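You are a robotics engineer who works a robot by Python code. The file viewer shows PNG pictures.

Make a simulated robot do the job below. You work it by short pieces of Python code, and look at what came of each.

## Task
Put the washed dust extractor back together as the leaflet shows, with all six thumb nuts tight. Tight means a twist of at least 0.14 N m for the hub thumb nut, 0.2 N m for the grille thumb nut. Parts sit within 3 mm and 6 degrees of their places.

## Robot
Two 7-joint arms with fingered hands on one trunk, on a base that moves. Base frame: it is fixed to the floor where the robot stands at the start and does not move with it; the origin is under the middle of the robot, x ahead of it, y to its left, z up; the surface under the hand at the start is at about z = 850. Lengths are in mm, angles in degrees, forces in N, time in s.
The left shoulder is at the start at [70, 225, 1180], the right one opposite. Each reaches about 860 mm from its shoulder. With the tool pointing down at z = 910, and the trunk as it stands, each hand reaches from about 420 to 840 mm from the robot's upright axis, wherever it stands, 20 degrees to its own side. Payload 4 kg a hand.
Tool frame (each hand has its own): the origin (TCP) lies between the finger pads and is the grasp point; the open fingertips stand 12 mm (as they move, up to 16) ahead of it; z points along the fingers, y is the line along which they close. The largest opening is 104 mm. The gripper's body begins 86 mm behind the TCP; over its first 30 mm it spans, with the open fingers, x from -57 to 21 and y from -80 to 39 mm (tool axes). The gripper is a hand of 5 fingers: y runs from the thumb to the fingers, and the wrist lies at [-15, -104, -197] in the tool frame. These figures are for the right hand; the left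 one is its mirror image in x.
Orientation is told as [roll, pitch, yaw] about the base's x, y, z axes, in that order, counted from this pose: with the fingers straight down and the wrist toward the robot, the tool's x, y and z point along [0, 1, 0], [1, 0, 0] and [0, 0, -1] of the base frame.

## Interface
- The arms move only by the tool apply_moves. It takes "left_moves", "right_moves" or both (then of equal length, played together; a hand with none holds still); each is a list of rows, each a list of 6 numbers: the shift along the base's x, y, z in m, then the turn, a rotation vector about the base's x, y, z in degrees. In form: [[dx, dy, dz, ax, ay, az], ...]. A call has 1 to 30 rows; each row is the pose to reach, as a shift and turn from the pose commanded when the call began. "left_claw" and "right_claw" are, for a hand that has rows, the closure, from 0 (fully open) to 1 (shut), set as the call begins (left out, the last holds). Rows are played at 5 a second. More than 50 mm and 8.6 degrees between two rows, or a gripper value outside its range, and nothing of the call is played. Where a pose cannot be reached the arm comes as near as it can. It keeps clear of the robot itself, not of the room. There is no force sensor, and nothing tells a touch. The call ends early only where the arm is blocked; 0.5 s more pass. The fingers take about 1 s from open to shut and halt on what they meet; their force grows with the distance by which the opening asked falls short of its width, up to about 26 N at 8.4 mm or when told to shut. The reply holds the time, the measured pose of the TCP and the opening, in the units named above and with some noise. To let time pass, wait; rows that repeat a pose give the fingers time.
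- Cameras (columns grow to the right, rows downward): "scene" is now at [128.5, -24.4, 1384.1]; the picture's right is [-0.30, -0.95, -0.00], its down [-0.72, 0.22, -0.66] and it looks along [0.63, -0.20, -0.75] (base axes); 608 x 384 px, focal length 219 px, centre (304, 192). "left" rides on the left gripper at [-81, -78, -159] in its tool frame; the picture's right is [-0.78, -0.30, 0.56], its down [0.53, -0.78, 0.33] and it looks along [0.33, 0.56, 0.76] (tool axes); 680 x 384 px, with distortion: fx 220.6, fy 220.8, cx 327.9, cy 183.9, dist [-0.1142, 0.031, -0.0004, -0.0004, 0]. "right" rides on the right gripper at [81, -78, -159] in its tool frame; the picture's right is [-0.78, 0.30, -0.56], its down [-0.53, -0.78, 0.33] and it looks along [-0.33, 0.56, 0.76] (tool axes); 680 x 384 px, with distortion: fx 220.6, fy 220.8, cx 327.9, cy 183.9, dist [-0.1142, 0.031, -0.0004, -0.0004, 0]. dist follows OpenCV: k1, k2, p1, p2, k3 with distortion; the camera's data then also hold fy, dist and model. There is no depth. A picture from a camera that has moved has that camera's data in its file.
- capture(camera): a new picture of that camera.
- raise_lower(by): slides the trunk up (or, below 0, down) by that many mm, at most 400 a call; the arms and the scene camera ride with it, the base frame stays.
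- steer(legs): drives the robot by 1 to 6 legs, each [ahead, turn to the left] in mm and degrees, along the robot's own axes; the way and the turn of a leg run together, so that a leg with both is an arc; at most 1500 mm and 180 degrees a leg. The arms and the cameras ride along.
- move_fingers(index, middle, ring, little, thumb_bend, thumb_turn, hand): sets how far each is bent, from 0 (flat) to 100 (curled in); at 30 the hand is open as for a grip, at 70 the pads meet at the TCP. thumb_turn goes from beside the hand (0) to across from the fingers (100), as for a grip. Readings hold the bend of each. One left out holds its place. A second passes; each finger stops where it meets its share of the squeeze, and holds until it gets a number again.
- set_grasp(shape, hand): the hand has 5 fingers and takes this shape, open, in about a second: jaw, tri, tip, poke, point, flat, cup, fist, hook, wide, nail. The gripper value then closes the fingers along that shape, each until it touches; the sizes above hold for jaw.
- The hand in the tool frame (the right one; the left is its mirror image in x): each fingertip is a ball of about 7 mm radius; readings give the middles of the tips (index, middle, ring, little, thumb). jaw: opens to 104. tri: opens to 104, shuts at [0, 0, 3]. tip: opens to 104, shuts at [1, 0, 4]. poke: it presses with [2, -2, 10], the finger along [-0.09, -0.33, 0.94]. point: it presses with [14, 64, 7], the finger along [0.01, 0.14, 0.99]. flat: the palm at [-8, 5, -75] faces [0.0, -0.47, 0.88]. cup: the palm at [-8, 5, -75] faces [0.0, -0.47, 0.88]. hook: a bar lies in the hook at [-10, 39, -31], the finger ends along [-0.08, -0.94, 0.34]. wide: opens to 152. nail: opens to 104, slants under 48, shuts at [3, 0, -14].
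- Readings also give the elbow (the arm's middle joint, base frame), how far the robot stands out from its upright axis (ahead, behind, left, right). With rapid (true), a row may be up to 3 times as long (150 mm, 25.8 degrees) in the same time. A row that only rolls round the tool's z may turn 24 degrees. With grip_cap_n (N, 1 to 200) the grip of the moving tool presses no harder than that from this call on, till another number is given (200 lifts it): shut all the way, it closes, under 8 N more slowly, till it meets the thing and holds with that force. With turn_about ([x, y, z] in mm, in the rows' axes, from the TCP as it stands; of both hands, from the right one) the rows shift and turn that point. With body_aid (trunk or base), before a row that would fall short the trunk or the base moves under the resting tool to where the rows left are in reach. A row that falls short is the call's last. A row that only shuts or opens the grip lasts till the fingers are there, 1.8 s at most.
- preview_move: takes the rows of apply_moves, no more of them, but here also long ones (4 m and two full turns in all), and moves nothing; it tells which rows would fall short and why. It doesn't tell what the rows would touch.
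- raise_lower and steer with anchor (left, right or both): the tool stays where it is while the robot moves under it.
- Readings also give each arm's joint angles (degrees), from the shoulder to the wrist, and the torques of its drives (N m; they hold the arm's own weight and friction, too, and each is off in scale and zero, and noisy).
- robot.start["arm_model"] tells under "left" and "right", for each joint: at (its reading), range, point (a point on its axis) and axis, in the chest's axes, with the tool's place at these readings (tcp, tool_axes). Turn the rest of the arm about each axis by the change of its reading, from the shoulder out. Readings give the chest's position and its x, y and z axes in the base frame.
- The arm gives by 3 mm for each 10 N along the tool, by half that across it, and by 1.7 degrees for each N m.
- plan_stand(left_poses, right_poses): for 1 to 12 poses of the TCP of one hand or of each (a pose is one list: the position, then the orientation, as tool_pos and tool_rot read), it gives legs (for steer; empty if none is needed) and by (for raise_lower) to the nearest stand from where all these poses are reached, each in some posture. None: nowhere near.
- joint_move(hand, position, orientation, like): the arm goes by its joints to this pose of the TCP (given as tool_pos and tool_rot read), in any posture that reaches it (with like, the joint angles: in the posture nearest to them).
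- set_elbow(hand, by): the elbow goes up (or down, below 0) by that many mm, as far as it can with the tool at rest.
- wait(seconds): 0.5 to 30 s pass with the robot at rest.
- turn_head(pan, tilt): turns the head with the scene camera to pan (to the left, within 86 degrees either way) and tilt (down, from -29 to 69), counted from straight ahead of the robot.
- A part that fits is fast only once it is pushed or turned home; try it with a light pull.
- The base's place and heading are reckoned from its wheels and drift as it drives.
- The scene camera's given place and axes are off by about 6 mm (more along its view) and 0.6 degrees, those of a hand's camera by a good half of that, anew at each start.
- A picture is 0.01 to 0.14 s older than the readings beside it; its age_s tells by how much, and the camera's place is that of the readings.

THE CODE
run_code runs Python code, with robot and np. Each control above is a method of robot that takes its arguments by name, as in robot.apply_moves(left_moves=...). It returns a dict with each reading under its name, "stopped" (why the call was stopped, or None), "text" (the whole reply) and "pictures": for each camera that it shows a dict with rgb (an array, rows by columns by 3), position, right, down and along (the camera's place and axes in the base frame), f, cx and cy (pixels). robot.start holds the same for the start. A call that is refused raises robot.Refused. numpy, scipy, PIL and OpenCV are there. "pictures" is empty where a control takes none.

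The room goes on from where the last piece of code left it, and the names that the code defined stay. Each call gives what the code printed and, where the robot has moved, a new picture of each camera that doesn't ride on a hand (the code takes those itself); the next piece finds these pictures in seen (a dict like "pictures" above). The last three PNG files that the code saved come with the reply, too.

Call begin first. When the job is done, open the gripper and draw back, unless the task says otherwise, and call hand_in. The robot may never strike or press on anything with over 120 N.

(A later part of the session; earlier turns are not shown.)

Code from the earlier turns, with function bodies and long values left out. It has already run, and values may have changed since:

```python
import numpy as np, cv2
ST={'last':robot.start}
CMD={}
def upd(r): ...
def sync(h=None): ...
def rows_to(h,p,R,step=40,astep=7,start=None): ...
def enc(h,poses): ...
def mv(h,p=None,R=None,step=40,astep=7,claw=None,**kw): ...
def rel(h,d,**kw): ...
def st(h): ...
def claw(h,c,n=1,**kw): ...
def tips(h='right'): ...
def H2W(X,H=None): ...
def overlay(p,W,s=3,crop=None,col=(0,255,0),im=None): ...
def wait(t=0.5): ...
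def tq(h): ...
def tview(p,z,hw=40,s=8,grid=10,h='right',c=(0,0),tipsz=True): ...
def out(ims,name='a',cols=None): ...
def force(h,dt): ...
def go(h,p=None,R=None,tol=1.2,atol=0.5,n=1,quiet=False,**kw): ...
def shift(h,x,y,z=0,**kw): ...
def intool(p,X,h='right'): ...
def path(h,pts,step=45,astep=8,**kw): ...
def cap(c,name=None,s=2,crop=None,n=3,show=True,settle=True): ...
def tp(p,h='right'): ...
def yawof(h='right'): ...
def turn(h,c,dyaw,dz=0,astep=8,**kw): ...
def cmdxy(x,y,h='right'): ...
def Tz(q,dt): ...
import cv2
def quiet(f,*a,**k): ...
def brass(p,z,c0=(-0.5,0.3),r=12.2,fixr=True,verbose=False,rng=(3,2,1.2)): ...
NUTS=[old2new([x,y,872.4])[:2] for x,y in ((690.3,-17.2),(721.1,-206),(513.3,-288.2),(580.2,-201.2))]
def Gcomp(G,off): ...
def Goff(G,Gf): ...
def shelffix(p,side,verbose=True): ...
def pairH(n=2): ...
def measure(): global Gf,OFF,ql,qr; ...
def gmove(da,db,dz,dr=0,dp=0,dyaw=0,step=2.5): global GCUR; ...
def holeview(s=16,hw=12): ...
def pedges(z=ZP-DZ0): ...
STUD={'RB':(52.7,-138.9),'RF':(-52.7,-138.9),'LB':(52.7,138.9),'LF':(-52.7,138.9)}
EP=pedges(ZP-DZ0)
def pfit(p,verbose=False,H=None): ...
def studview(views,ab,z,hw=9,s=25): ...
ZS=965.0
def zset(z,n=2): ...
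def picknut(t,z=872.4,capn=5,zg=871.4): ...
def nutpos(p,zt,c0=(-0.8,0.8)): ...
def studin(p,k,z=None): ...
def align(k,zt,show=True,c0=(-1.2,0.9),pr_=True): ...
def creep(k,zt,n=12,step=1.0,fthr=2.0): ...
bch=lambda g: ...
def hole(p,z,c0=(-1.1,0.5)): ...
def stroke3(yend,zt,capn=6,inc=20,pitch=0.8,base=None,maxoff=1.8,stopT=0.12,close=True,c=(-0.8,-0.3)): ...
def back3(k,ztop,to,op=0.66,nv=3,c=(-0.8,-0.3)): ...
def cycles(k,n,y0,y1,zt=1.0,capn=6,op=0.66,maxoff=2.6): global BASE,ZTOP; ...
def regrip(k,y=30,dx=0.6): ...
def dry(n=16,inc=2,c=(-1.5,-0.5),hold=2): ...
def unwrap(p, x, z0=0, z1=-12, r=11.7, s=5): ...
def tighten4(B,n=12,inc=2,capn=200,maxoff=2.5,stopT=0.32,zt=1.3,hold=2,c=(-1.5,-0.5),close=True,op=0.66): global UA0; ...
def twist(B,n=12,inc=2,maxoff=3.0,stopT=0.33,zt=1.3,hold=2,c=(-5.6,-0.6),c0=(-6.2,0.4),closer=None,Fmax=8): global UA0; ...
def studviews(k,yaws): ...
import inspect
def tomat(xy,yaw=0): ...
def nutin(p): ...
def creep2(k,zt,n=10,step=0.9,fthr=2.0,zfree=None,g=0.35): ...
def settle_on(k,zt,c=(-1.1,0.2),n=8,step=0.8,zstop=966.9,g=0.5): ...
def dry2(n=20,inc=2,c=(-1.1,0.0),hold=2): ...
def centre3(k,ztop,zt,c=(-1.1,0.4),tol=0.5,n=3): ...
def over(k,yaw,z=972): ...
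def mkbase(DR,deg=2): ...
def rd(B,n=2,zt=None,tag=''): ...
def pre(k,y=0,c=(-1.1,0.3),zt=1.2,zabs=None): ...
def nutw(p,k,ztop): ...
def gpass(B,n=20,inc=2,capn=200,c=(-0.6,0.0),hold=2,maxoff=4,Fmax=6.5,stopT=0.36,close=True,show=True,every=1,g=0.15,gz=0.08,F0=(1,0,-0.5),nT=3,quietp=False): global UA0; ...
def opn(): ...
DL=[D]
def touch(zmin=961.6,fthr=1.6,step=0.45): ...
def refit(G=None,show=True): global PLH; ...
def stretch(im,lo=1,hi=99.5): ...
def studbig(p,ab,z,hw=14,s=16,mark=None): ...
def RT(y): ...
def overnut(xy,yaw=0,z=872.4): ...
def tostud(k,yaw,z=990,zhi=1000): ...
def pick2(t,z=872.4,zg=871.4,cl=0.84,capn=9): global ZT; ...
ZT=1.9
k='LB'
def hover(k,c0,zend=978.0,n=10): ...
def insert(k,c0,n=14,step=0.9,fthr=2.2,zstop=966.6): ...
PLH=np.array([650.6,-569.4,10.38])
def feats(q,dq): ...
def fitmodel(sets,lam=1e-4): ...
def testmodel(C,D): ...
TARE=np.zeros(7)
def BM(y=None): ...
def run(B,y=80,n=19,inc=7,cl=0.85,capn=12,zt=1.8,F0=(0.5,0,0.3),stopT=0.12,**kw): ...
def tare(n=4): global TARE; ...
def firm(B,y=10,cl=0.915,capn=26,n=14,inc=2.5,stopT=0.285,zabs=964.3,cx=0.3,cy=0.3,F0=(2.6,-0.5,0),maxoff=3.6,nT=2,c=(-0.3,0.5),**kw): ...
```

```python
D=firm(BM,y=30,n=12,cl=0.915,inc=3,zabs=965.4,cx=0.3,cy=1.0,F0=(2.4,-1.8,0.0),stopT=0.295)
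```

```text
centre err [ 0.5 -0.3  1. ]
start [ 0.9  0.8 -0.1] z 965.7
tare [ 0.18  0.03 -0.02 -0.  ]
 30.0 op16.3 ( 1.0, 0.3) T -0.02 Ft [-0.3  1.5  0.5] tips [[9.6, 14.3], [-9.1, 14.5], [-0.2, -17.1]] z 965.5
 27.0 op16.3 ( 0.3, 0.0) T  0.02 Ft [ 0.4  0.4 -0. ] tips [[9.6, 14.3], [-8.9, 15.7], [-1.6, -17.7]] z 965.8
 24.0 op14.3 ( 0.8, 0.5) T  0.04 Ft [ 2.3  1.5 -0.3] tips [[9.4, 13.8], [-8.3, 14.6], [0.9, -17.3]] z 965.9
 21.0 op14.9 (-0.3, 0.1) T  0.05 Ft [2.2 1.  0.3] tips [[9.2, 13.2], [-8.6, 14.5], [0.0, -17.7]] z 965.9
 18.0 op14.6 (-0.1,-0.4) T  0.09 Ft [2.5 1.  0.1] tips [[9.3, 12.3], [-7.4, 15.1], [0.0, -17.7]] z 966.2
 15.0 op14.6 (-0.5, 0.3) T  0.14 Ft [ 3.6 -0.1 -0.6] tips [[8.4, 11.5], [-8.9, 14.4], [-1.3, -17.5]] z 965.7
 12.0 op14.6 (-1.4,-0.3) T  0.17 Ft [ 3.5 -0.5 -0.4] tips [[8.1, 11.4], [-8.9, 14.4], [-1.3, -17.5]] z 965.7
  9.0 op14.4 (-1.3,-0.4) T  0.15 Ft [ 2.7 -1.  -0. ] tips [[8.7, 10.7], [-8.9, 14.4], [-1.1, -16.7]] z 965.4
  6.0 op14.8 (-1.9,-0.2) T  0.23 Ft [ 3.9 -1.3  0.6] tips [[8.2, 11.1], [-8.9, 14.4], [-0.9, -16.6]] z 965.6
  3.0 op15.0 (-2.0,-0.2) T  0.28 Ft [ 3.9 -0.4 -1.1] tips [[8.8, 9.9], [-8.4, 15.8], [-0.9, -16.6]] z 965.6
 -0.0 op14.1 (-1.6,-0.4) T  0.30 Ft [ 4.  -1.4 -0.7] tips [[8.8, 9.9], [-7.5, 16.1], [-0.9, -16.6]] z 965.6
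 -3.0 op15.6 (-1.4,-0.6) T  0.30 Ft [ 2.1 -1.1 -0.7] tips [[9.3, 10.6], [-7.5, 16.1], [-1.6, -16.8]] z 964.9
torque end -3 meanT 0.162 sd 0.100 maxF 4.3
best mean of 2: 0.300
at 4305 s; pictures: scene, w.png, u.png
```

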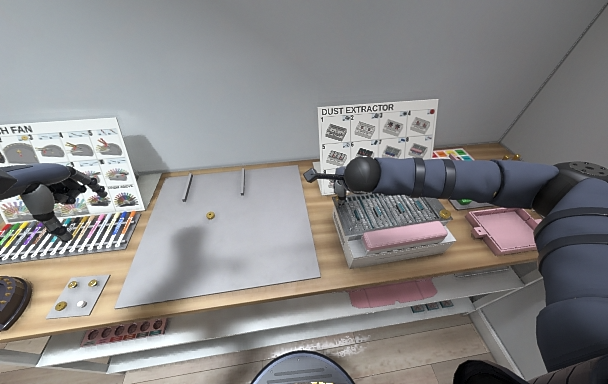

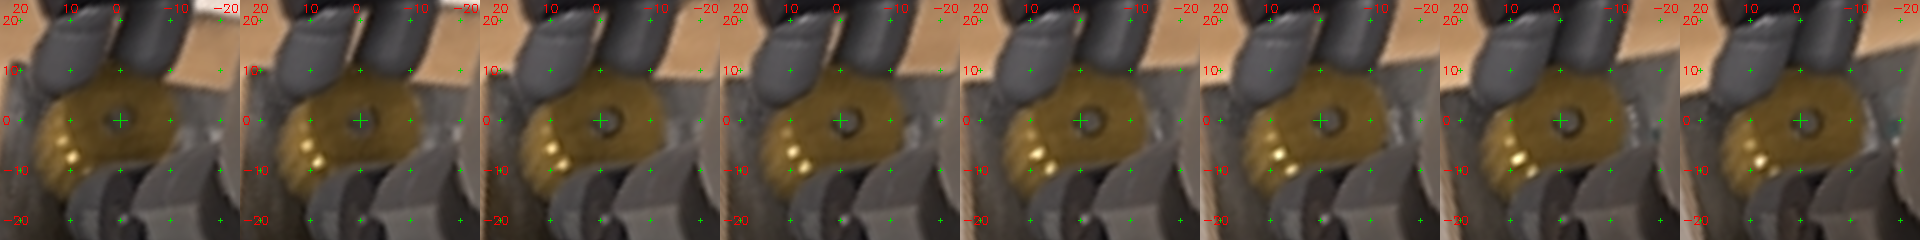

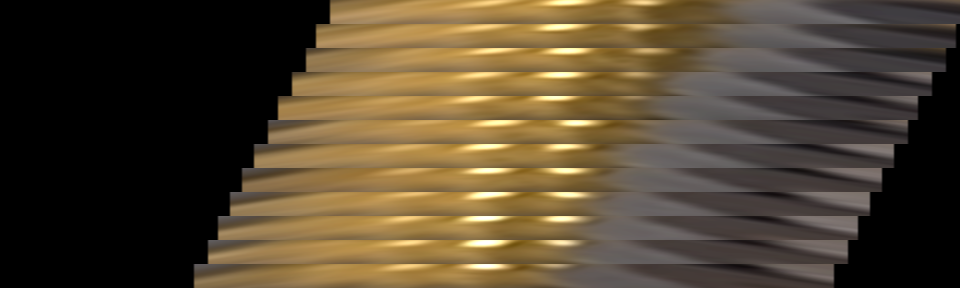

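```python
sync('right');mv('right',CMD['right'][0]*[1,1,0]+[0,0,1000],RT(yawof()),step=8,quiet=True)
sync('left');mv('left',[450,200,1130],[0,0,20],step=25,astep=5)
PITCH=-1.5;claw('right',0.62,2,grip_cap_n=9)
p,t=overnut(NUTS[0],40);out([tview(p,872.4,30,6)],'a')
```

```text
left t 4308.3 pos [ 447.7  198.8 1132.1] rot [ 0.1  0.  20.2] err [-2.3 -1.2  2.1] aerr [0.094 0.034 0.2  ] open 86.7 q [115. 110. -89. 126.  79. -83.  30.]
right t 4316.4 pos [682.5 -12.7 913.6] rot [-0.1 -1.5 39.8] err [ 0.182 -0.848  1.6  ] aerr [-0.077 -0.064 -0.203] open 38.0 q [ 76. -21. -95.  45.  54. -50.  44.]
circle [680.47, -11.6, 872.4, 12.2] n 35 med 0.18
[  1.422  -1.672 -41.291]
at 4317 s; pictures: scene, a.png
```

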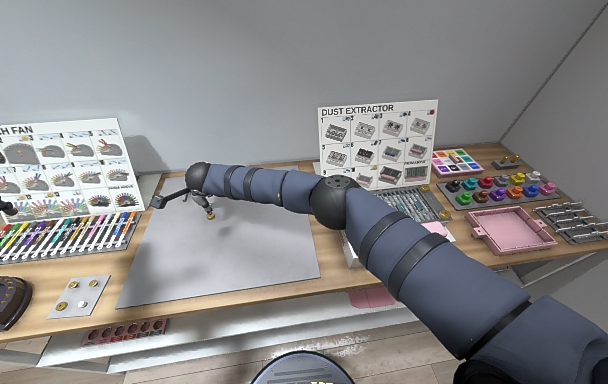

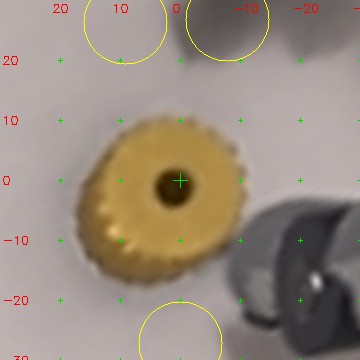

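```python
def pick3(t,z=872.4,zg=871.6,cl=0.85,capn=12):
    global ZT
    p=cap('right',n=1,settle=False)
    shift('right',0.8*(t[0]+0.1),0.8*t[1],876-tp(p)[2],step=12,quiet=True)
    quiet(wait,0.5);t0=tq('right');quiet(wait,0.5);t0=(t0+tq('right'))/2
    for i in range(7):
        p=cap('right');t=intool(p,hole(p,z,intool(p,brass(p,z))[:2]));e=t-[0.0,0.1,z-zg];F=force('right',tq('right')-t0);print(np.round(t,1),np.round(F,1))
        if F[2]>1.5: rel('right',[0,0,0.8],quiet=True);zg+=0.4;continue
        if np.hypot(*e[:2])<0.8 and abs(e[2])<0.45: break
        shift('right',*(0.45*e[:2]),0.6*e[2],step=4,quiet=True)
    claw('right',0.79,4,grip_cap_n=capn);tips();claw('right',cl,5);tips();p=cap('right');t=intool(p,hole(p,z));print('closed',np.round(t,1));ZT=round(t[2],1)
    for dz in (3,4,10):
        rel('right',[0,0,dz],step=4,quiet=True);p=cap('right');print(round(tp(p)[2],1),np.round(intool(p,hole(p,tp(p)[2]+ZT)),1))
    for i in range(3):
        quiet(wait,1.5);p=cap('right');print(np.round(intool(p,hole(p,tp(p)[2]+ZT)),1),ST['last']['right_opening'])
    tips();out([tview(p,tp(p)[2]+ZT,24,10,tipsz=False)],'a');return p
p=pick3(t)
```

```text
[  1.1  -1.3 -41.3] [-0.1 -0.2  0.2]
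[  1.6  -0.5 -37.2] [ 0.3  0.1 -0.3]
[  1.6  -0.6 -37.3] [-0.  -0.  -0.1]
[  1.7  -0.5 -37.3] [ 0.1 -0.2  0.1]
[  1.7  -0.5 -37.3] [ 0.1 -0.1  0.1]
[  1.7  -0.5 -37.3] [-0.  -0.1 -0.1]
[  1.7  -0.6 -37.3] [ 0.1 -0.  -0.1]
tri open 21.7 bend [62.0, 62.0, 95.0, 96.0, 61.0, 100.0] tips [[7.8, 17.2, 3.9], [-8.7, 18.5, 3.8], [-24.9, -7.4, -55.8], [-35.8, -9.2, -62.5], [0.0, -18.5, 2.5]]
tri open 15.2 bend [64.0, 64.0, 95.0, 96.0, 65.0, 100.0] tips [[8.7, 15.1, 4.4], [-9.1, 15.7, 4.3], [-24.9, -7.4, -55.8], [-35.5, -8.4, -61.9], [-0.2, -16.1, 3.0]]
closed [  1.7  -0.5 -37.3]
912.9 [  2.8  -2.1 -37.3]
916.1 [  3.9  -2.3 -37.3]
926.9 [ -0.7   2.6 -37.3]
[ -1.4   2.5 -37.3] 15.1
[ -1.6   2.4 -37.3] 15.1
[ -1.    3.  -37.3] 15.1
tri open 15.1 bend [64.0, 64.0, 95.0, 96.0, 65.0, 100.0] tips [[8.7, 15.1, 4.4], [-9.1, 15.7, 4.3], [-24.8, -7.2, -54.8], [-35.5, -8.4, -61.9], [-0.2, -16.1, 3.0]]
at 4337 s; pictures: scene, a.png
```

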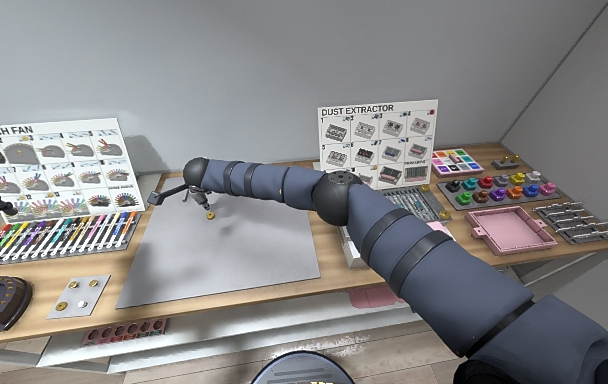

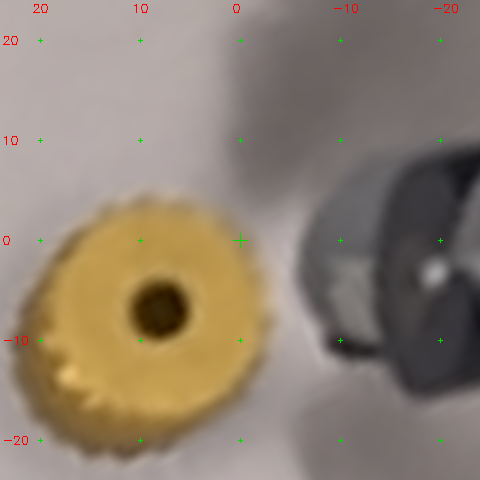

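```python
claw('right',0.62,3);sync('right');mv('right',CMD['right'][0]+[0,-10,10],RT(40));print(ST['last']['chest_position'] if 'chest_position' in ST['last'] else [k_ for k_ in ST['last'] if 'chest' in k_])
for y in (40,60,80,20,0):
    ps=rows_to('right',[681,-12,871],RT(y),40,10);r=robot.preview_move(right_moves=enc('right',ps));print(y,r['text'][:420].replace('\n',' | '))
```

```text
right t 4339.1 pos [682.  -24.1 937.6] rot [-0.1 -1.6 39.8] err [-0.2 -1.   1. ] aerr [-0.013 -0.141 -0.203] open 38.7 q [ 78. -17. -93.  52.  54. -53.  45.]
['chest position', 'chest axes']
40 right hand would fall short: row 2 (row 2: the arm would meet the robot's body; short by 22.0 mm and 0.0 degrees; the last pose is in reach with the trunk moved by -100.0 mm; with body_aid the robot looks for a place from which the rows are in reach) | right fingertips at the last pose, as now bent (base frame): [[695.0, 12.0, 867.0], [707.0, -2.0, 867.0], [690.0, -37.0, 926.0], [696.0, -46.0, 932.0], [659.0, -30.0, 86
60 right hand would fall short: row 2 (row 2: the arm would meet the robot's body; short by 8.0 mm and 3.0 degrees; the last pose is in reach with the trunk moved by -50.0 mm; with body_aid the robot looks for a place from which the rows are in reach) | right fingertips at the last pose, as now bent (base frame): [[686.0, 16.0, 867.0], [702.0, 7.0, 867.0], [698.0, -32.0, 926.0], [707.0, -38.0, 932.0], [666.0, -36.0, 867.0
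80 right hand would fall short: row 3, 4 (row 3: the arm would meet the robot's body; short by 3.0 mm and 2.0 degrees; the last pose is in reach with the trunk moved by -100.0 mm; with body_aid the robot looks for a place from which the rows are in reach) | right fingertips at the last pose, as now bent (base frame): [[676.0, 16.0, 867.0], [694.0, 13.0, 867.0], [703.0, -25.0, 926.0], [714.0, -28.0, 932.0], [675.0, -40.0, 
20 right hand would fall short: row 2, 3 (row 2: the arm would meet the robot's body; short by 19.0 mm and 6.0 degrees; no clear posture reaches the last pose from here; it does with the base 100.0 mm ahead and 0.0 to the left and the trunk moved by -150.0; it does with the tool turned by [14.0, -6.0, 0.0] degrees about the base axes; with body_aid the robot looks for a place from which the rows are in reach) | right fing
0 right hand would fall short: row 2, 3, 4 (row 2: the arm would meet the robot's body; short by 17.0 mm and 10.0 degrees; no clear posture reaches the last pose from here; it does with the tool turned by [30.0, 0.0, 1.0] degrees about the base axes; with body_aid the robot looks for a place from which the rows are in reach) | right fingertips at the last pose, as now bent (base frame): [[707.0, -3.0, 867.0], [707.0, -21
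at 4339 s; pictures: scene
```

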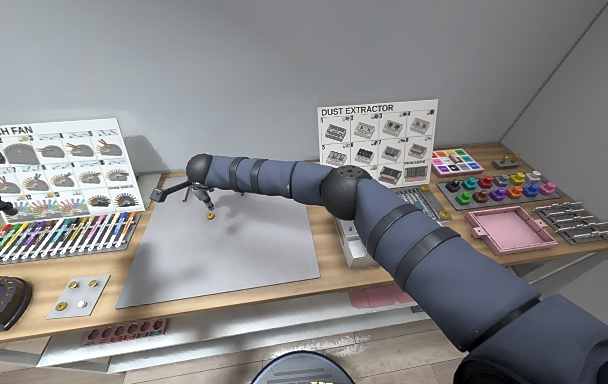

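```python
print(ST['last']['chest position'],ST['last']['right_elbow'],ST['last']['left_elbow'])
mv('left',[450,200,1200],[0,0,20],step=25,quiet=True)
mv('right',[681,-14,945],RT(50),quiet=True)
r=upd(robot.raise_lower(by=-100,anchor='right'));sync();print(r['stopped'],ST['last']['chest position'],ST['last']['right_elbow'],ST['last']['left_elbow']);st('right');st('left')
ps=rows_to('right',[681,-12,871],RT(50),20,10);r=robot.preview_move(right_moves=enc('right',ps));print(r['text'][:300])
```

```text
[126.8, -321.2, 1235.9] [509.2, -397.1, 1170.1] [67.5, 218.3, 1196.9]
None [128.5, -320.5, 1135.9] [515.1, -399.6, 1123.4] [106.7, 229.1, 1114.2]
right t 4343.0 pos [680.1 -14.4 945.6] rot [-0.1 -1.4 50.2] err [0. 0. 0.] aerr [0. 0. 0.] open 38.7 q [ 88. -17. -84.  53.  67. -59.  28.]
left t 4343.0 pos [ 449.2  200.  1101.2] rot [ 0.2 -0.1 20.1] err [0. 0. 0.] aerr [0. 0. 0.] open 86.7 q [118. 103. -79. 120.  84. -94.  29.]
every row is in reach
right fingertips at the last pose, as now bent (base frame): [[692.0, 15.0, 867.0], [705.0, 3.0, 867.0], [695.0, -34.0, 925.0], [702.0, -42.0, 932.0], [663.0, -33.0, 866.0]]
at 4343 s; pictures: scene
```

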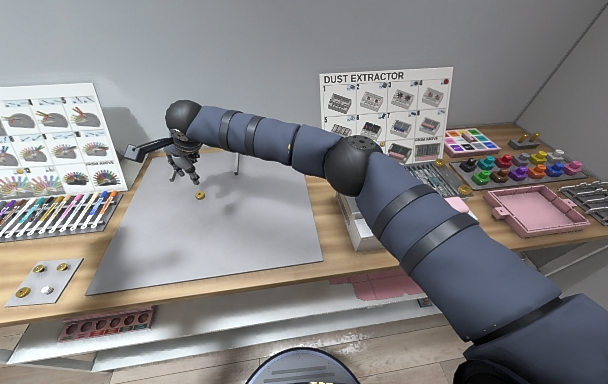

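```python
go('right',[681,-12,905],RT(50),step=14);print(ST['last']['right_elbow'])
p=cap('right');t=intool(p,brass(p,872.4,rng=(4,3,2,1.2),verbose=True));print(t)
src=inspect.getsource(pick3).replace("    claw('right',0.79","    assert abs(e[2])<1.5 and np.hypot(*e[:2])<2,e\n    claw('right',0.79");exec(src,globals())
p=pick3(t);print(ST['last']['right_elbow'])
```

```text
right t 4344.6 pos [680.3 -12.7 905.6] rot [ 0.  -1.7 50.1] err [-0.7 -0.7  0.6] aerr [ 0.153 -0.128  0.1  ] open 38.7 q [ 83. -17. -86.  52.  64. -55.  29.]
[515.1, -398.5, 1100.4]
circle [680.52, -11.92, 872.4, 12.2] n 35 med 0.16
[  0.366   0.602 -32.601]
[ 0.5 -0.7 -2.5] [-0.1 -0.6  0.7]
[ 0.5 -1.1  0.2] [ 0.1 -0.5  0.5]
[-0.4 -0.8  0.4] [-0.1 -0.3  0.5]
[-0.4 -0.7  0.3] [-0.1 -0.6  0.5]
[ 0.3 -0.3  0.9] [-0.1 -0.5  0.6]
tri open 19.8 bend [62.0, 62.0, 99.0, 100.0, 63.0, 100.0] tips [[8.0, 18.0, 3.7], [-7.7, 17.8, 4.5], [-25.7, -6.6, -60.4], [-35.6, -7.0, -67.7], [0.1, -16.5, 2.7]]
tri open 19.9 bend [64.0, 63.0, 100.0, 100.0, 63.0, 100.0] tips [[8.3, 16.5, 3.4], [-8.7, 17.5, 4.7], [-25.3, -5.7, -65.3], [-36.9, -5.9, -71.0], [1.4, -15.8, 1.7]]
closed [-0.1  2.1  0.9]
874.5 [-0.1  2.   0.9]
877.8 [-0.2  2.   0.9]
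889.4 [-0.   2.   0.9]
[-0.   2.   0.9] 20.0
[-0.1  1.9  0.9] 20.5
[-0.2  1.9  0.9] 20.5
tri open 20.5 bend [64.0, 63.0, 100.0, 100.0, 63.0, 100.0] tips [[7.8, 15.0, 2.6], [-8.3, 17.1, 3.1], [-25.3, -5.7, -65.3], [-36.9, -5.9, -71.0], [0.9, -14.5, 2.2]]
[514.1, -398.6, 1090.6]
at 4365 s; pictures: scene, a.png
```

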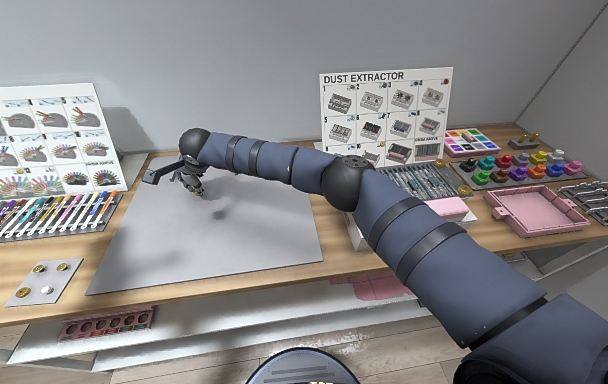

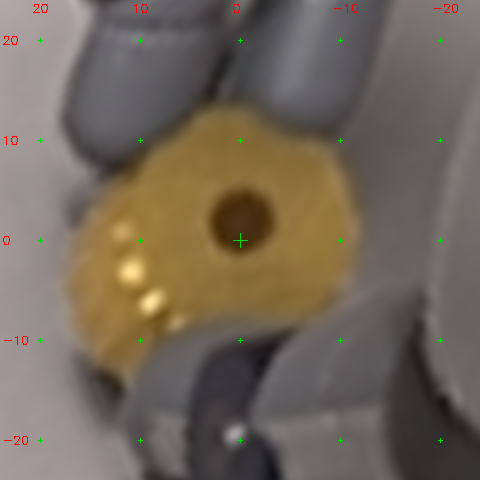

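```python
ZT=1.3;k='LF'
path('right',[([681,-14,930],RT(50)),([640,-220,930],RT(50))],step=18,quiet=True)
r=upd(robot.raise_lower(by=100,anchor='right'));sync();mv('right',None,RT(50),quiet=True);tips()
mv('left',[450,200,1130],[0,0,20],step=25,quiet=True)
p=cap('right');print(np.round(intool(p,hole(p,tp(p)[2]+ZT,(0,2))),1))
tostud(k,90,z=992)
wait(0.5);d,p,im=align(k,ZT,c0=(-0.1,1.9),show=False);tips()
shift('right',-12,8,-6,quiet=True,step=8);wait(0.5)
p2=cap('right');Hf=pfit(p2,True);f=lambda X,H:H2W(X,H)+[0,0,H[3]]
out([cv2.resize(im,(448,448)),studbig(p2,(-53,137),ZS,mark=STUD[k]),cv2.resize(overlay(p2,[(f(a,Hf),f(b,Hf)) for a,b in EP],2,(200,110,424,334)),(448,448))],'a',cols=3)
```

```text
tri open 19.5 bend [64.0, 63.0, 100.0, 100.0, 63.0, 100.0] tips [[7.4, 14.9, 3.6], [-10.0, 17.3, 3.4], [-25.3, -5.7, -65.3], [-36.9, -5.9, -71.0], [0.9, -14.5, 2.2]]
[-0.5  1.6  1.3]
right t 4376.5 pos [ 573.3 -444.4  992.6] rot [-0.1 -1.4 89.9] err [-0.931  0.014  0.6  ] aerr [-0.1   -0.1   -0.103] open 19.5 q [ 75.  62. -82. 116. 105. -57. -39.]
hole [-0.5  1.6] stud [  0.7  -1.6 -27.6] d [ 1.2 -3.2] fit [ 647.2 -571.9    9.7    1.4] op 19.5 z 992.6
tri open 19.5 bend [64.0, 63.0, 100.0, 100.0, 63.0, 100.0] tips [[7.4, 14.9, 3.6], [-10.0, 17.3, 3.4], [-25.3, -5.7, -65.3], [-36.9, -5.9, -71.0], [0.9, -14.5, 2.2]]
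fit [648.54, -571.24, 9.97, 1.4] n 43 inl 38 med 0.15
at 4379 s; pictures: scene, a.png
```

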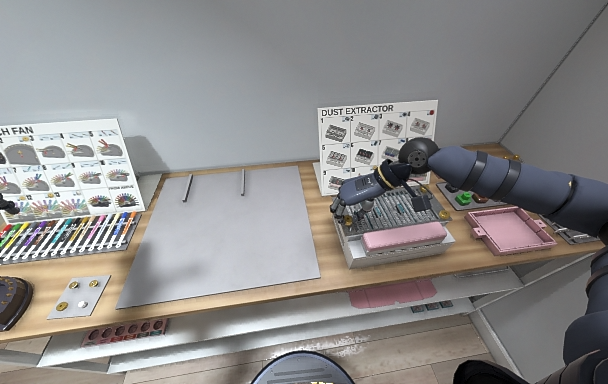

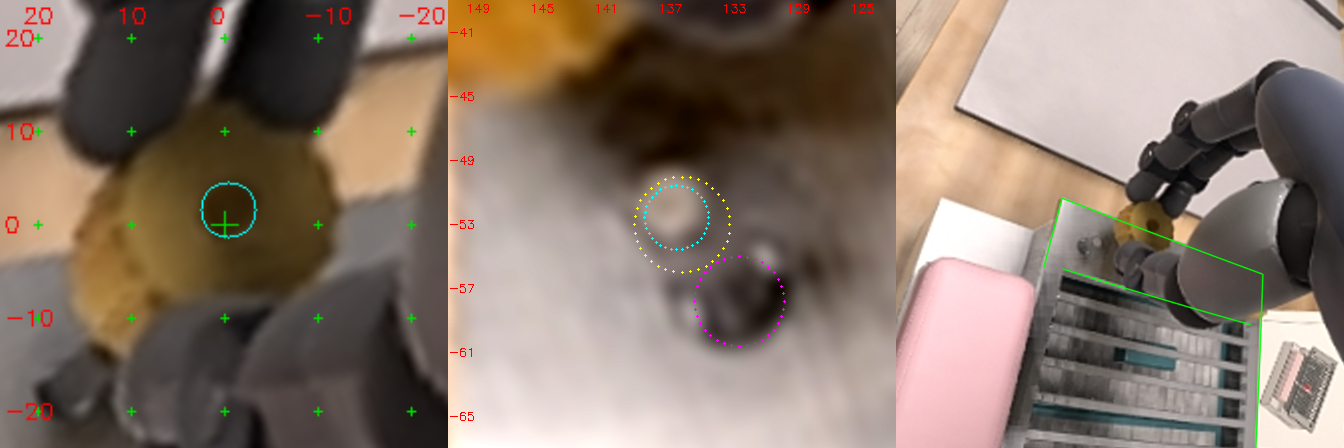

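```python
STUD['LF']=(-52.2,136.9)
d,p,im=hover(k,(-0.5,1.6),zend=978.5)
if np.hypot(*d)<0.8: p=insert(k,(-0.5,1.6),n=7)
```

```text
hole [-0.6  1.6] stud [ 12.   -7.9 -21.8] d [12.6 -9.5] fit [ 648.4 -571.     9.9    1.4] op 19.5 z 986.7
hole [0.  1.8] stud [  2.3  -1.1 -19. ] d [ 2.2 -2.9] fit [ 647.8 -573.     9.5    1.4] op 19.9 z 984.0
hole [-0.1  1.8] stud [  1.1   2.1 -16.3] d [1.2 0.3] fit [ 647.7 -569.9    9.7    1.4] op 19.7 z 981.2
hole [-0.1  1.8] stud [  2.5  -1.  -15.2] d [ 2.6 -2.9] fit [ 647.8 -571.8   10.7    1.4] op 19.7 z 980.2
hole [-0.1  1.8] stud [  0.7   1.1 -13.4] d [ 0.8 -0.7] fit [ 647.3 -570.    10.5    1.4] op 19.7 z 978.4
hole [-0.1  1.9] stud [  0.7   1.2 -13.3] d [ 0.8 -0.7] fit [ 647.2 -570.    10.5    1.4] op 19.7 z 978.3
hole [0.1 1.9] stud [ -0.8   3.4 -13.6] d [-0.9  1.5] fit [ 648.5 -569.8   10.4    1.4] op 19.7 z 978.6
hole [-1.   2.6] stud [ -0.6   2.6 -13.2] d [0.3 0. ] fit [ 648.5 -569.8   10.3    1.4] op 17.5 z 978.2
z 977.3 cmd 976.0 hole [-1.   2.3] d [0.6 0.2] F [-0.3 -0.4  0.3] op 17.4
z 976.3 cmd 975.1 hole [-1.1  2.4] d [ 1.4 -1. ] F [0.1 0.6 1.2] op 17.4
z 976.3 cmd 975.1 hole [-0.9  3.1] d [ 0.1 -1.5] F [1.  1.3 2.2] op 17.4
at 4395 s; pictures: scene, a.png
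```

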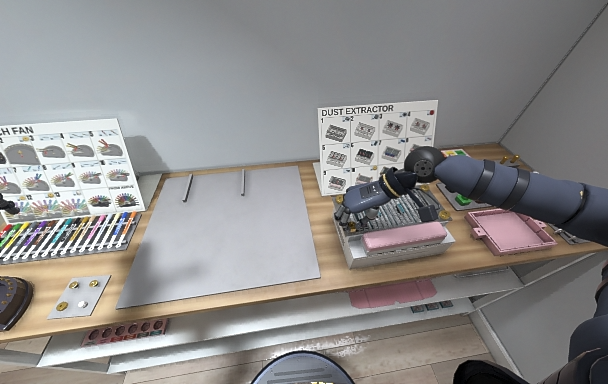

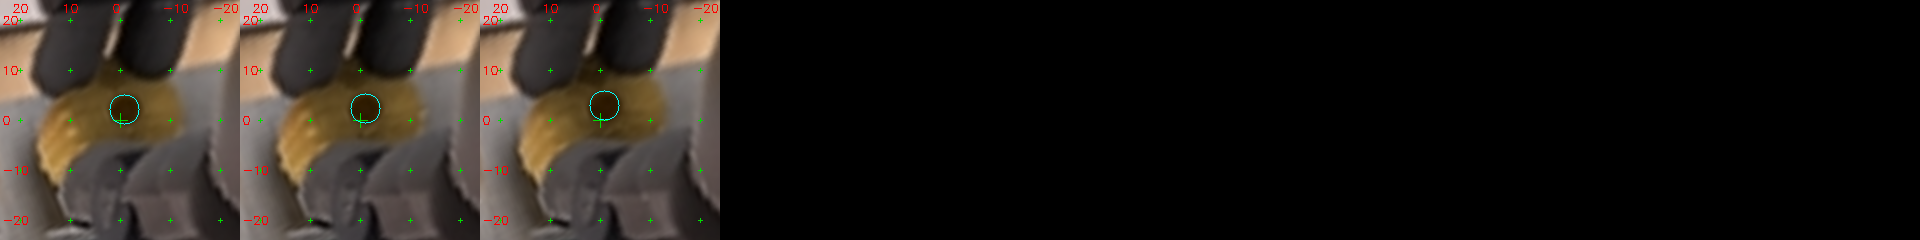

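```python
TARE=np.zeros(7)
def look(tag=''):
    t=tq('right');quiet(wait,0.5);t=(t+tq('right'))/2;W=Tz(ST['last']['right_joint angles'],t-BM());Ft=(CMD['right'][1].T@W[:3])*[1,1,-1]
    d,p,im=align(k,ZT,show=False,c0=(-0.8,2.4));print(tag,'Ft',np.round(Ft,1),[ST['last']['right_fingertips'][i] for i in (0,1,4)]);return p
p=look('now');ims=[tview(p,tp(p)[2]+ZT,24,8,tipsz=False)]
shift('right',-0.2,0.8,0,quiet=True);p=look('yield');ims.append(tview(p,tp(p)[2]+ZT,24,8,tipsz=False));out(ims,'a',cols=2)
```

```text
hole [-0.9  2.8] stud [ -0.9   1.5 -11.3] d [-0.  -1.3] fit [ 648.4 -569.8   10.5    1.4] op 17.4 z 976.3
now Ft [-1.3  1.9  1.6] [[8.4, 12.9, 2.6], [-8.0, 14.9, 4.1], [0.9, -11.7, 1.9]]
hole [-0.6  2.4] stud [  0.4   1.2 -11.4] d [ 1.  -1.2] fit [ 647.3 -570.    10.4    1.4] op 17.4 z 976.4
yield Ft [-0.   0.7 -0. ] [[8.4, 12.9, 2.6], [-8.2, 15.1, 2.5], [2.4, -11.6, 2.0]]
at 4397 s; pictures: scene, a.png
```

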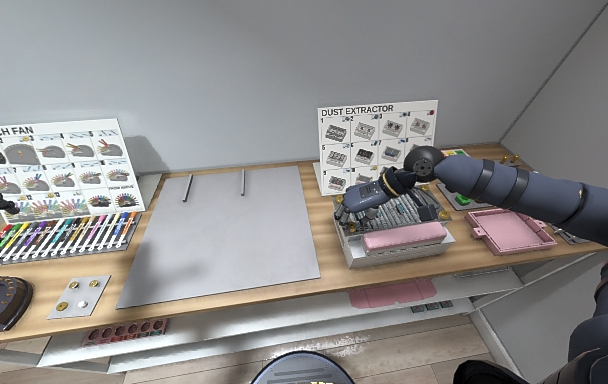

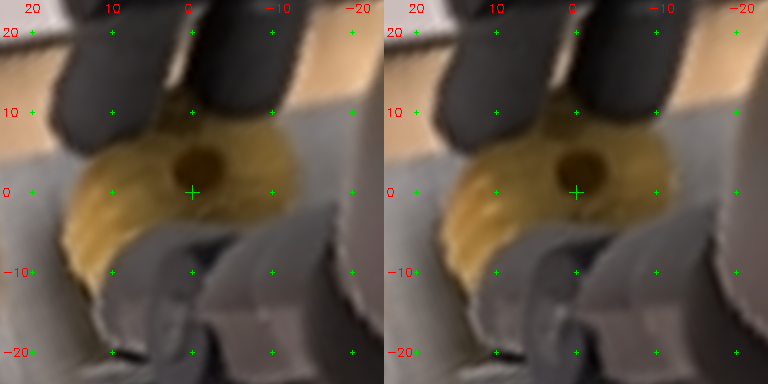

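```python
ims=[];Ft=np.array([0,0.7,0.])
for i in range(8):
    shift('right',*np.clip(0.3*Ft[:2],-0.6,0.6),-0.7 if Ft[2]<1.5 else 0,quiet=True)
    t=tq('right');quiet(wait,0.5);t=(t+tq('right'))/2;W=Tz(ST['last']['right_joint angles'],t-BM());Ft=(CMD['right'][1].T@W[:3])*[1,1,-1]
    p=cap('right',settle=False);h=intool(p,hole(p,tp(p)[2]+ZT,(-0.5,2.2)));tp_=ST['last']['right_fingertips']
    print('z %.1f'%tp(p)[2],np.round(h[:2],1),'Ft',np.round(Ft,1),ST['last']['right_opening'],[tp_[j] for j in (0,1,4)]);ims.append(tview(p,tp(p)[2]+ZT,24,5,tipsz=False))
    if Ft[2]>3 or ST['last']['right_opening']<15.9: break
out(ims,'a',cols=8)
```

```text
z 974.7 [-0.9  2.2] Ft [-0.  -0.1 -0.4] 16.0 [[8.6, 13.3, 2.8], [-8.8, 14.5, 4.0], [0.9, -12.1, 1.3]]
z 975.5 [-0.6 -0.3] Ft [-0.1  0.4 -0.6] 16.2 [[7.8, 16.4, 4.4], [-8.9, 14.9, 4.0], [-0.2, -14.7, 2.8]]
z 974.1 [-0.6 -0.2] Ft [ 0.  -0.1 -0.7] 14.9 [[7.8, 16.4, 4.4], [-8.9, 15.3, 4.3], [0.2, -14.5, 3.5]]
at 4400 s; pictures: scene, a.png
```

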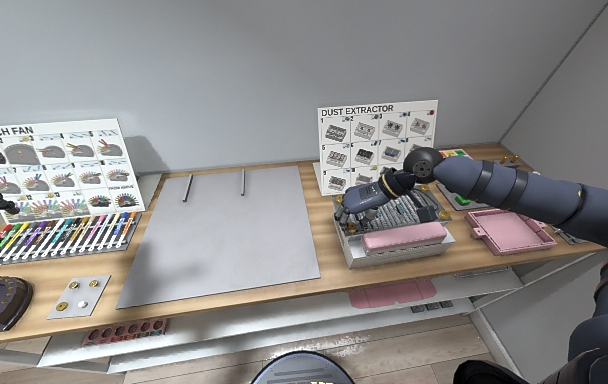

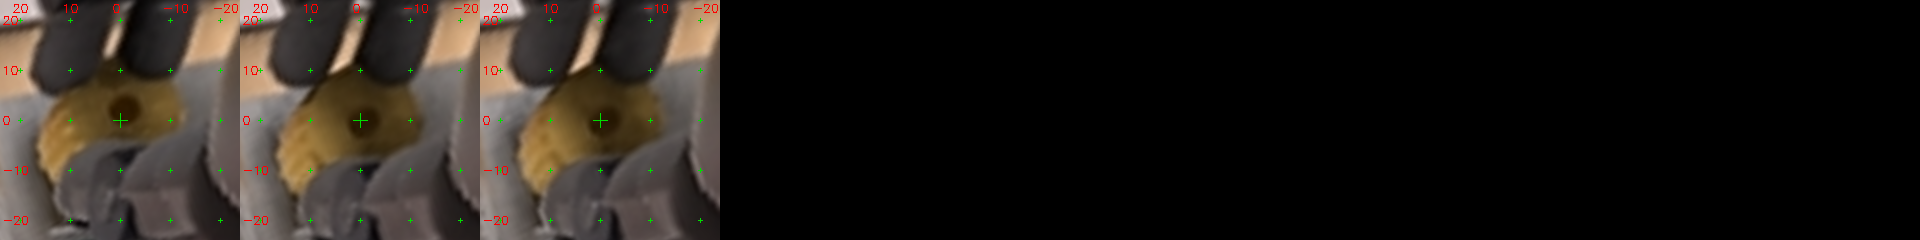

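```python
ims=[]
for i in range(5):
    shift('right',*np.clip(0.3*Ft[:2],-0.6,0.6),-0.9 if Ft[2]<1.5 else 0,quiet=True)
    t=tq('right');quiet(wait,0.5);t=(t+tq('right'))/2;W=Tz(ST['last']['right_joint angles'],t-BM());Ft=(CMD['right'][1].T@W[:3])*[1,1,-1]
    p=cap('right',settle=False);h=intool(p,hole(p,tp(p)[2]+ZT,(-0.5,0)));tp_=ST['last']['right_fingertips']
    print('z %.1f'%tp(p)[2],np.round(h[:2],1),'Ft',np.round(Ft,1),ST['last']['right_opening'],[tp_[j] for j in (0,1,4)]);ims.append(tview(p,tp(p)[2]+ZT,24,5,tipsz=False))
    if Ft[2]>2: break
claw('right',0.68,3);ZTOP=968.3
p=cap('right');X=H2W((*STUD[k],ZTOP),pfit(p));x=hole(p,ZTOP,intool(p,X)[:2]);print(np.round(intool(p,X),1),np.round(intool(p,x),1),np.round(x-H2W((*STUD[k],ZTOP),PLH),1))
out(ims+[tview(p,ZTOP,24,5,tipsz=False)],'a',cols=8)
```

```text
z 972.2 [-0.7  0. ] Ft [-0.   0.1 -0.6] 15.9 [[8.0, 14.7, 3.1], [-9.4, 13.9, 3.8], [0.9, -13.3, 2.8]]
z 971.9 [-0.2 -0.8] Ft [ 0.1 -0.2 -0.2] 17.3 [[8.1, 16.1, 3.8], [-9.4, 13.9, 3.8], [0.0, -15.5, 0.6]]
z 971.5 [ 0.1 -0.7] Ft [ 0.2 -0.2 -0.4] 13.4 [[8.9, 15.4, 3.1], [-8.6, 15.3, 4.4], [-0.5, -14.1, 3.3]]
z 970.6 [ 0.  -1.1] Ft [-0.   0.  -0.7] 14.3 [[9.1, 14.7, 4.1], [-9.6, 14.0, 3.7], [0.1, -14.7, 2.8]]
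z 969.0 [-0.3 -0.2] Ft [-0.1  0.9  0.6] 14.4 [[8.3, 16.5, 3.4], [-8.8, 14.6, 3.9], [-0.4, -14.0, 3.1]]
[ 0.7  0.8 -0.4] [-1.3  1.1 -0.4] [-1.6 -0.5  0. ]
at 4408 s; pictures: scene, a.png
```

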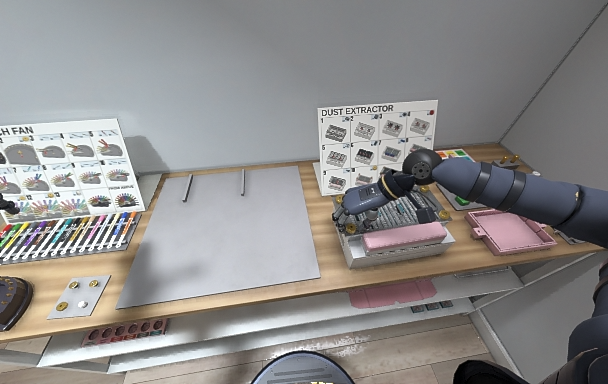

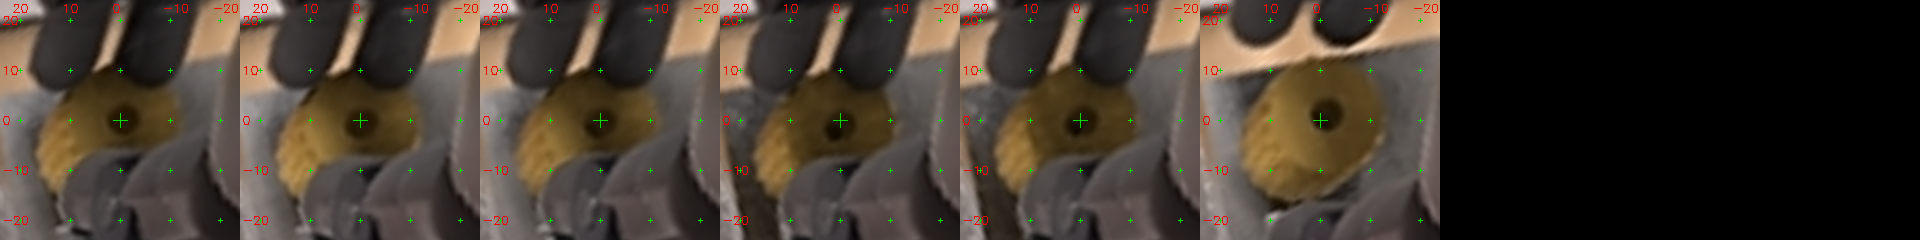

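```python
W=H2W((*STUD[k],0),PLH)
for y in (-30,-45):
    ps=rows_to('right',[W[0],W[1],966],RT(y),100,10);r=robot.preview_move(right_moves=enc('right',ps));print(y,r['text'][:120].replace('\n',' | '))
_pre0=pre
def pre(k,y=0,c=(-1.1,0.3),zt=1.2,zabs=None):
    if k=='LF':
        if zabs is not None: zt=ZTOP-zabs
        lift=abs(y+4-yawof())>20 and max(y,yawof())>35
        if lift: rel('right',[0,0,14],step=7,quiet=True)
        turn('right',cmdxy(-0.8,-0.3),y+4-yawof())
        if lift:
            p=cap('right');e=intool(p,nutw(p,k,ZTOP));shift('right',0.6*(e[0]-c[0]),0.6*(e[1]-c[1]),-13,step=7,quiet=True)
        centre3(k,ZTOP,zt-0.5,c=c,tol=0.6,n=3);C=cmdxy(-0.8,-0.3);turn('right',C,-2);turn('right',C,-2)
        for i in range(3):
            p=cap('right');e=intool(p,nutw(p,k,ZTOP))-[c[0],c[1],zt]
            if np.hypot(*e[:2])<0.9 and abs(e[2])<0.4: break
            shift('right',*np.clip(e*[0.45,0.45,0.8],-1.5,1.5),quiet=True)
        print('start',np.round(intool(p,nutw(p,k,ZTOP)),1),'z',round(tp(p)[2],1))
    else: _pre0(k,y,c,zt,zabs)
def opn(c=0.68):
    claw('right',c,3);rel('right',[0,0,1.0],quiet=True)
def run(B,y=80,n=19,inc=7,cl=0.85,capn=12,zt=1.5,F0=(0.5,0,0.3),stopT=0.12,**kw):
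    pre(k,y=y,zabs=max(965.2,ZTOP-zt),c=(-0.4,0.5))
    for i in range(4):
        W=tare(2)
        if W[2]<1.2 and np.hypot(*W[:2])<1.2: break
        rel('right',[0,0,0.7],quiet=True)
    claw('right',0.81,4,grip_cap_n=capn);claw('right',cl,4)
    D=gpass(B,close=False,inc=inc,n=n,stopT=stopT,maxoff=4,Fmax=5.5,c=(-0.5,0.4),F0=F0,nT=3,g=0.2,**kw);return D
PITCH=-2.0;sync('right');mv('right',None,RT(90),quiet=True)
D=run(BM,y=92,n=17,F0=(0.5,0,1.5),every=2);opn();st('right')
```

```text
-30 every row is in reach | right fingertips at the last pose, as now bent (base frame): [[599.0, -449.0, 963.0], [590.0, -465
-45 every row is in reach | right fingertips at the last pose, as now bent (base frame): [[597.0, -456.0, 963.0], [584.0, -468
centre err [ 0.  -0.3  0.2]
start [-0.1  0.2  1.6] z 966.7
tare [ 0.01  0.14 -0.65 -0.03]
 92.0 op17.8 (-0.2, 0.3) T  0.01 Ft [ 0.6  0.3 -0.3] tips [[9.4, 13.1], [-8.5, 16.0], [-0.4, -18.3]] z 967.7
 78.0 op18.0 (-0.6, 0.2) T -0.02 Ft [ 0.9 -0.6  0.1] tips [[8.9, 13.1], [-8.5, 16.0], [0.0, -16.9]] z 967.2
 64.0 op17.9 (-0.8, 0.3) T  0.03 Ft [ 0.1 -0.   3. ] tips [[8.9, 12.6], [-8.0, 15.6], [0.2, -15.7]] z 967.1
 50.0 op16.4 (-0.5, 1.3) T  0.09 Ft [0.8 2.8 1.4] tips [[9.4, 13.6], [-8.6, 17.2], [1.9, -16.3]] z 967.7
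 36.0 op18.7 (-0.1, 0.3) T  0.03 Ft [2.  1.  1.4] tips [[8.6, 14.1], [-8.0, 16.3], [1.3, -15.9]] z 966.4
 22.0 op17.9 (-0.9, 0.8) T  0.01 Ft [1.4 0.5 0.3] tips [[7.9, 14.3], [-9.0, 16.1], [-0.2, -17.1]] z 967.7
  8.0 op17.8 (-0.7, 0.6) T -0.02 Ft [-0.1 -0.   1.1] tips [[8.8, 13.3], [-7.7, 16.7], [-0.2, -17.1]] z 967.4
 -6.0 op17.1 (-0.2, 0.9) T  0.02 Ft [0.9 1.3 1.1] tips [[8.8, 13.4], [-8.8, 15.8], [0.3, -16.6]] z 967.2
-20.0 op17.1 (-0.3, 1.1) T  0.03 Ft [1.2 2.4 1. ] tips [[8.8, 13.4], [-8.4, 16.8], [-0.6, -15.9]] z 967.0
None end -27 meanT 0.028 sd 0.030 maxF 3.0
right t 4440.3 pos [ 574.6 -442.2  967.2] rot [  0.2  -2.1 -27. ] err [-1.259 -0.264 -0.251] aerr [ 0.133 -0.18   0.007] open 34.1 q [  69.   40.  -85.  132.   37. -113.  114.]
at 4440 s; pictures: scene, w.png, u.png
```

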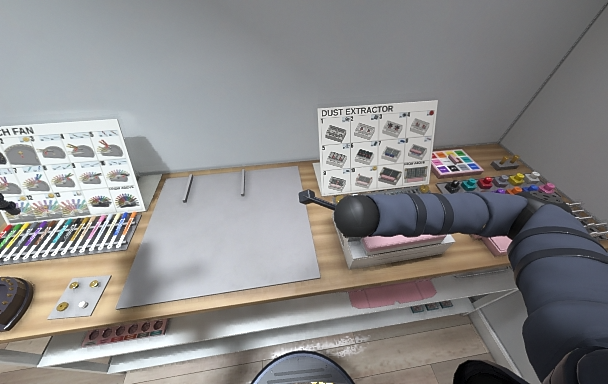

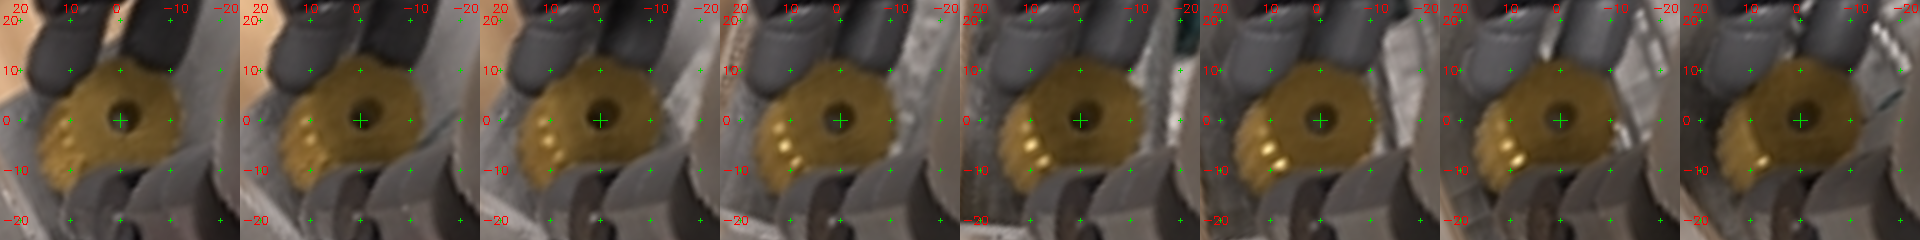

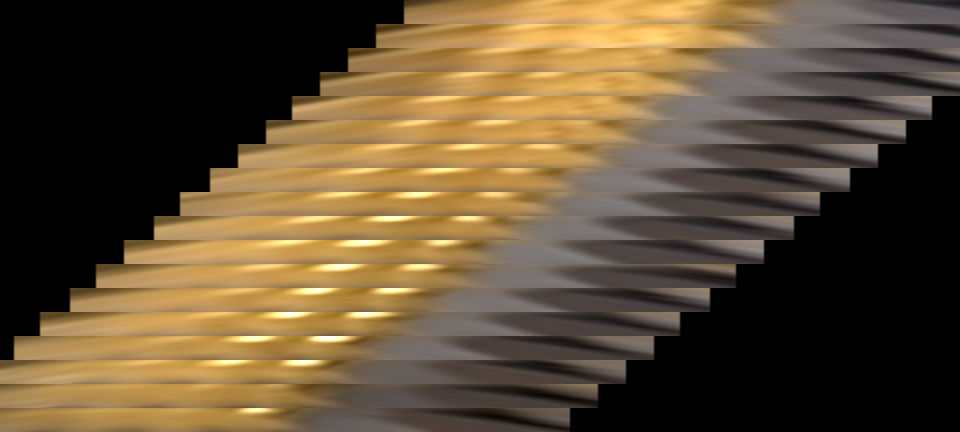

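```python
for j in range(5):
    ZTOP=max(965.7,ZTOP-0.26)
    D=run(BM,y=92,n=17,F0=(0.7,0,0.3),quietp=True);opn()
    print('Fz',np.round([d['Ft'][2] for d in D[2:9]],1))
    if D[-1]['why']: break
print(ZTOP);st('right')
```

```text
centre err [ 0.6 -0.5 -0.4]
start [-0.1  0.4  1.2] z 966.8
tare [ 0.09  0.33 -0.66 -0.01]
None end -27 meanT 0.007 sd 0.027 maxF 2.9
Fz [0.1 1.  0.1 0.7 2.3 0.6 0.5]
centre err [-0.4  0.4  0.2]
start [-0.8  0.6  1.6] z 966.2
tare [-0.    0.61 -1.06 -0.01]
None end -27 meanT 0.003 sd 0.029 maxF 2.5
Fz [ 1.1  0.4  1.  -0.   1.   1.2  0.3]
centre err [-0.8 -0.   0.5]
start [-0.2  0.2  1.9] z 965.6
tare [ 0.08  0.84 -1.02  0.01]
None end -27 meanT 0.007 sd 0.026 maxF 3.0
Fz [ 0.2  0.6  0.3 -0.7  1.1  1.   0.3]
centre err [-0.5  0.1 -0.3]
start [-0.  -0.2  2. ] z 965.3
tare [ 0.04  0.42 -0.92 -0.01]
None end -27 meanT 0.009 sd 0.023 maxF 2.3
Fz [-1.4 -0.5  0.1  0.   1.3  0.2  0.4]
centre err [-0.6 -0.4 -0. ]
start [ 0.4 -0.   1.2] z 965.8
tare [ 0.04  0.52 -0.86 -0.01]
None end -27 meanT 0.005 sd 0.029 maxF 3.2
Fz [-1.6  0.1  1.1  1.1  0.7  0.8 -0.3]
967.0
right t 4631.7 pos [ 573.5 -444.6  964.5] rot [  0.1  -2.  -27. ] err [-1.507 -0.982 -0.795] aerr [ 0.089 -0.045  0.003] open 32.5 q [  76.   41.  -96.  132.   39. -107.  120.]
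at 4632 s; pictures: scene, w.png, u.png
```

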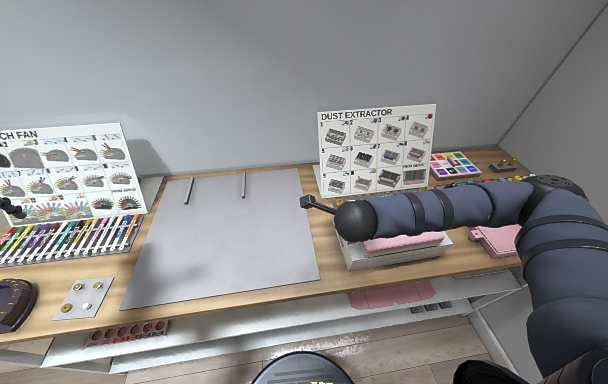

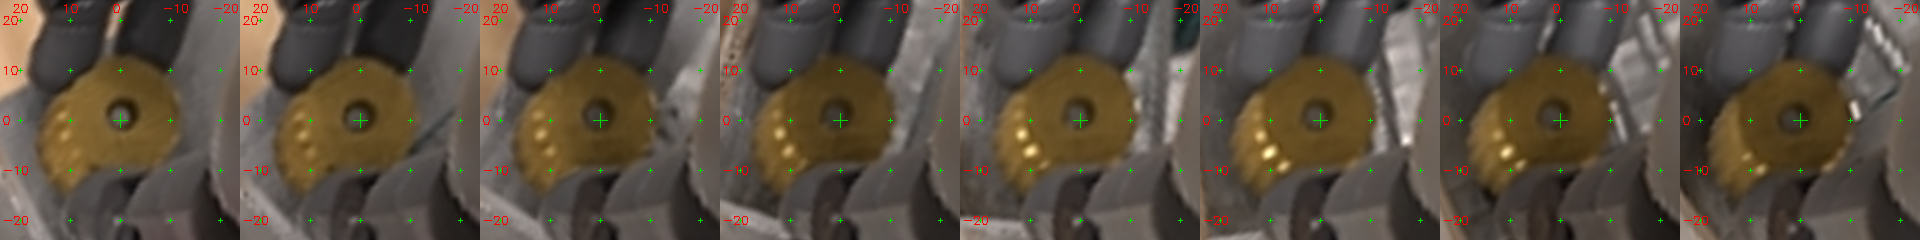

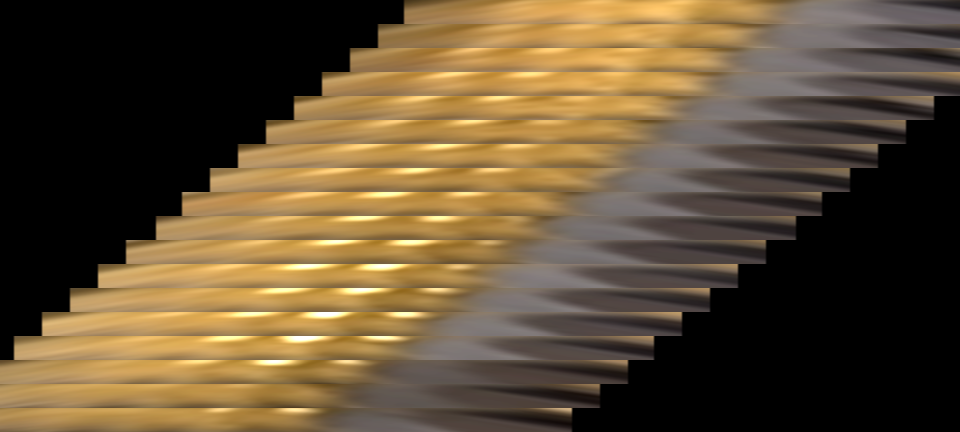

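```python
for j in range(5):
    ZTOP=max(965.7,ZTOP-0.26)
    D=run(BM,y=92,n=17,F0=(0.7,0,-0.3),quietp=True,cl=0.86,capn=16,stopT=0.09)
    if D[-1]['why']: break
    opn()
print(ZTOP,np.round([d['W'][-1] for d in D],2));st('right')
```

```text
centre err [-0.1 -0.5 -0. ]
start [-0.6  0.1  2.1] z 964.6
tare [ 0.03  0.52 -0.93  0.01]
None end -27 meanT 0.015 sd 0.022 maxF 3.3
centre err [-0.2 -0.7 -0.6]
start [-0.2  0.3  1.1] z 965.4
tare [ 0.01  0.61 -0.92 -0.01]
None end -27 meanT 0.014 sd 0.020 maxF 3.1
centre err [-0.1 -0.9  0.9]
start [-0.2  0.9  1. ] z 965.2
tare [ 0.07  0.67 -1.01 -0.01]
None end -27 meanT 0.018 sd 0.031 maxF 3.2
centre err [ 0.2 -0.1 -1.3]
start [-0.8  0.1  0.4] z 965.5
tare [-0.04  0.39 -0.7  -0.  ]
-20.0 op18.2 ( 0.2, 1.4) T  0.12 Ft [1.1 0.2 0.4] tips [[9.6, 14.3], [-8.5, 16.5], [0.3, -15.8]] z 966.3
-27.0 op18.0 ( 0.0, 1.5) T  0.16 Ft [1.2 0.8 0.1] tips [[8.1, 14.9], [-8.5, 16.5], [0.3, -15.8]] z 966.7
torque end -27 meanT 0.023 sd 0.050 maxF 2.6
965.96 [ 0.01  0.02 -0.01  0.   -0.01 -0.   -0.01  0.   -0.02 -0.02 -0.    0.01 -0.01  0.01  0.05  0.1   0.12  0.16]
right t 4782.2 pos [ 574.1 -444.1  966.9] rot [ -0.2  -1.9 -26.8] err [-1.631 -1.618  1.478] aerr [-0.133  0.18   0.193] open 18.0 q [  70.   41.  -91.  131.   34. -109.  117.]
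at 4782 s; pictures: scene, w.png, u.png
```

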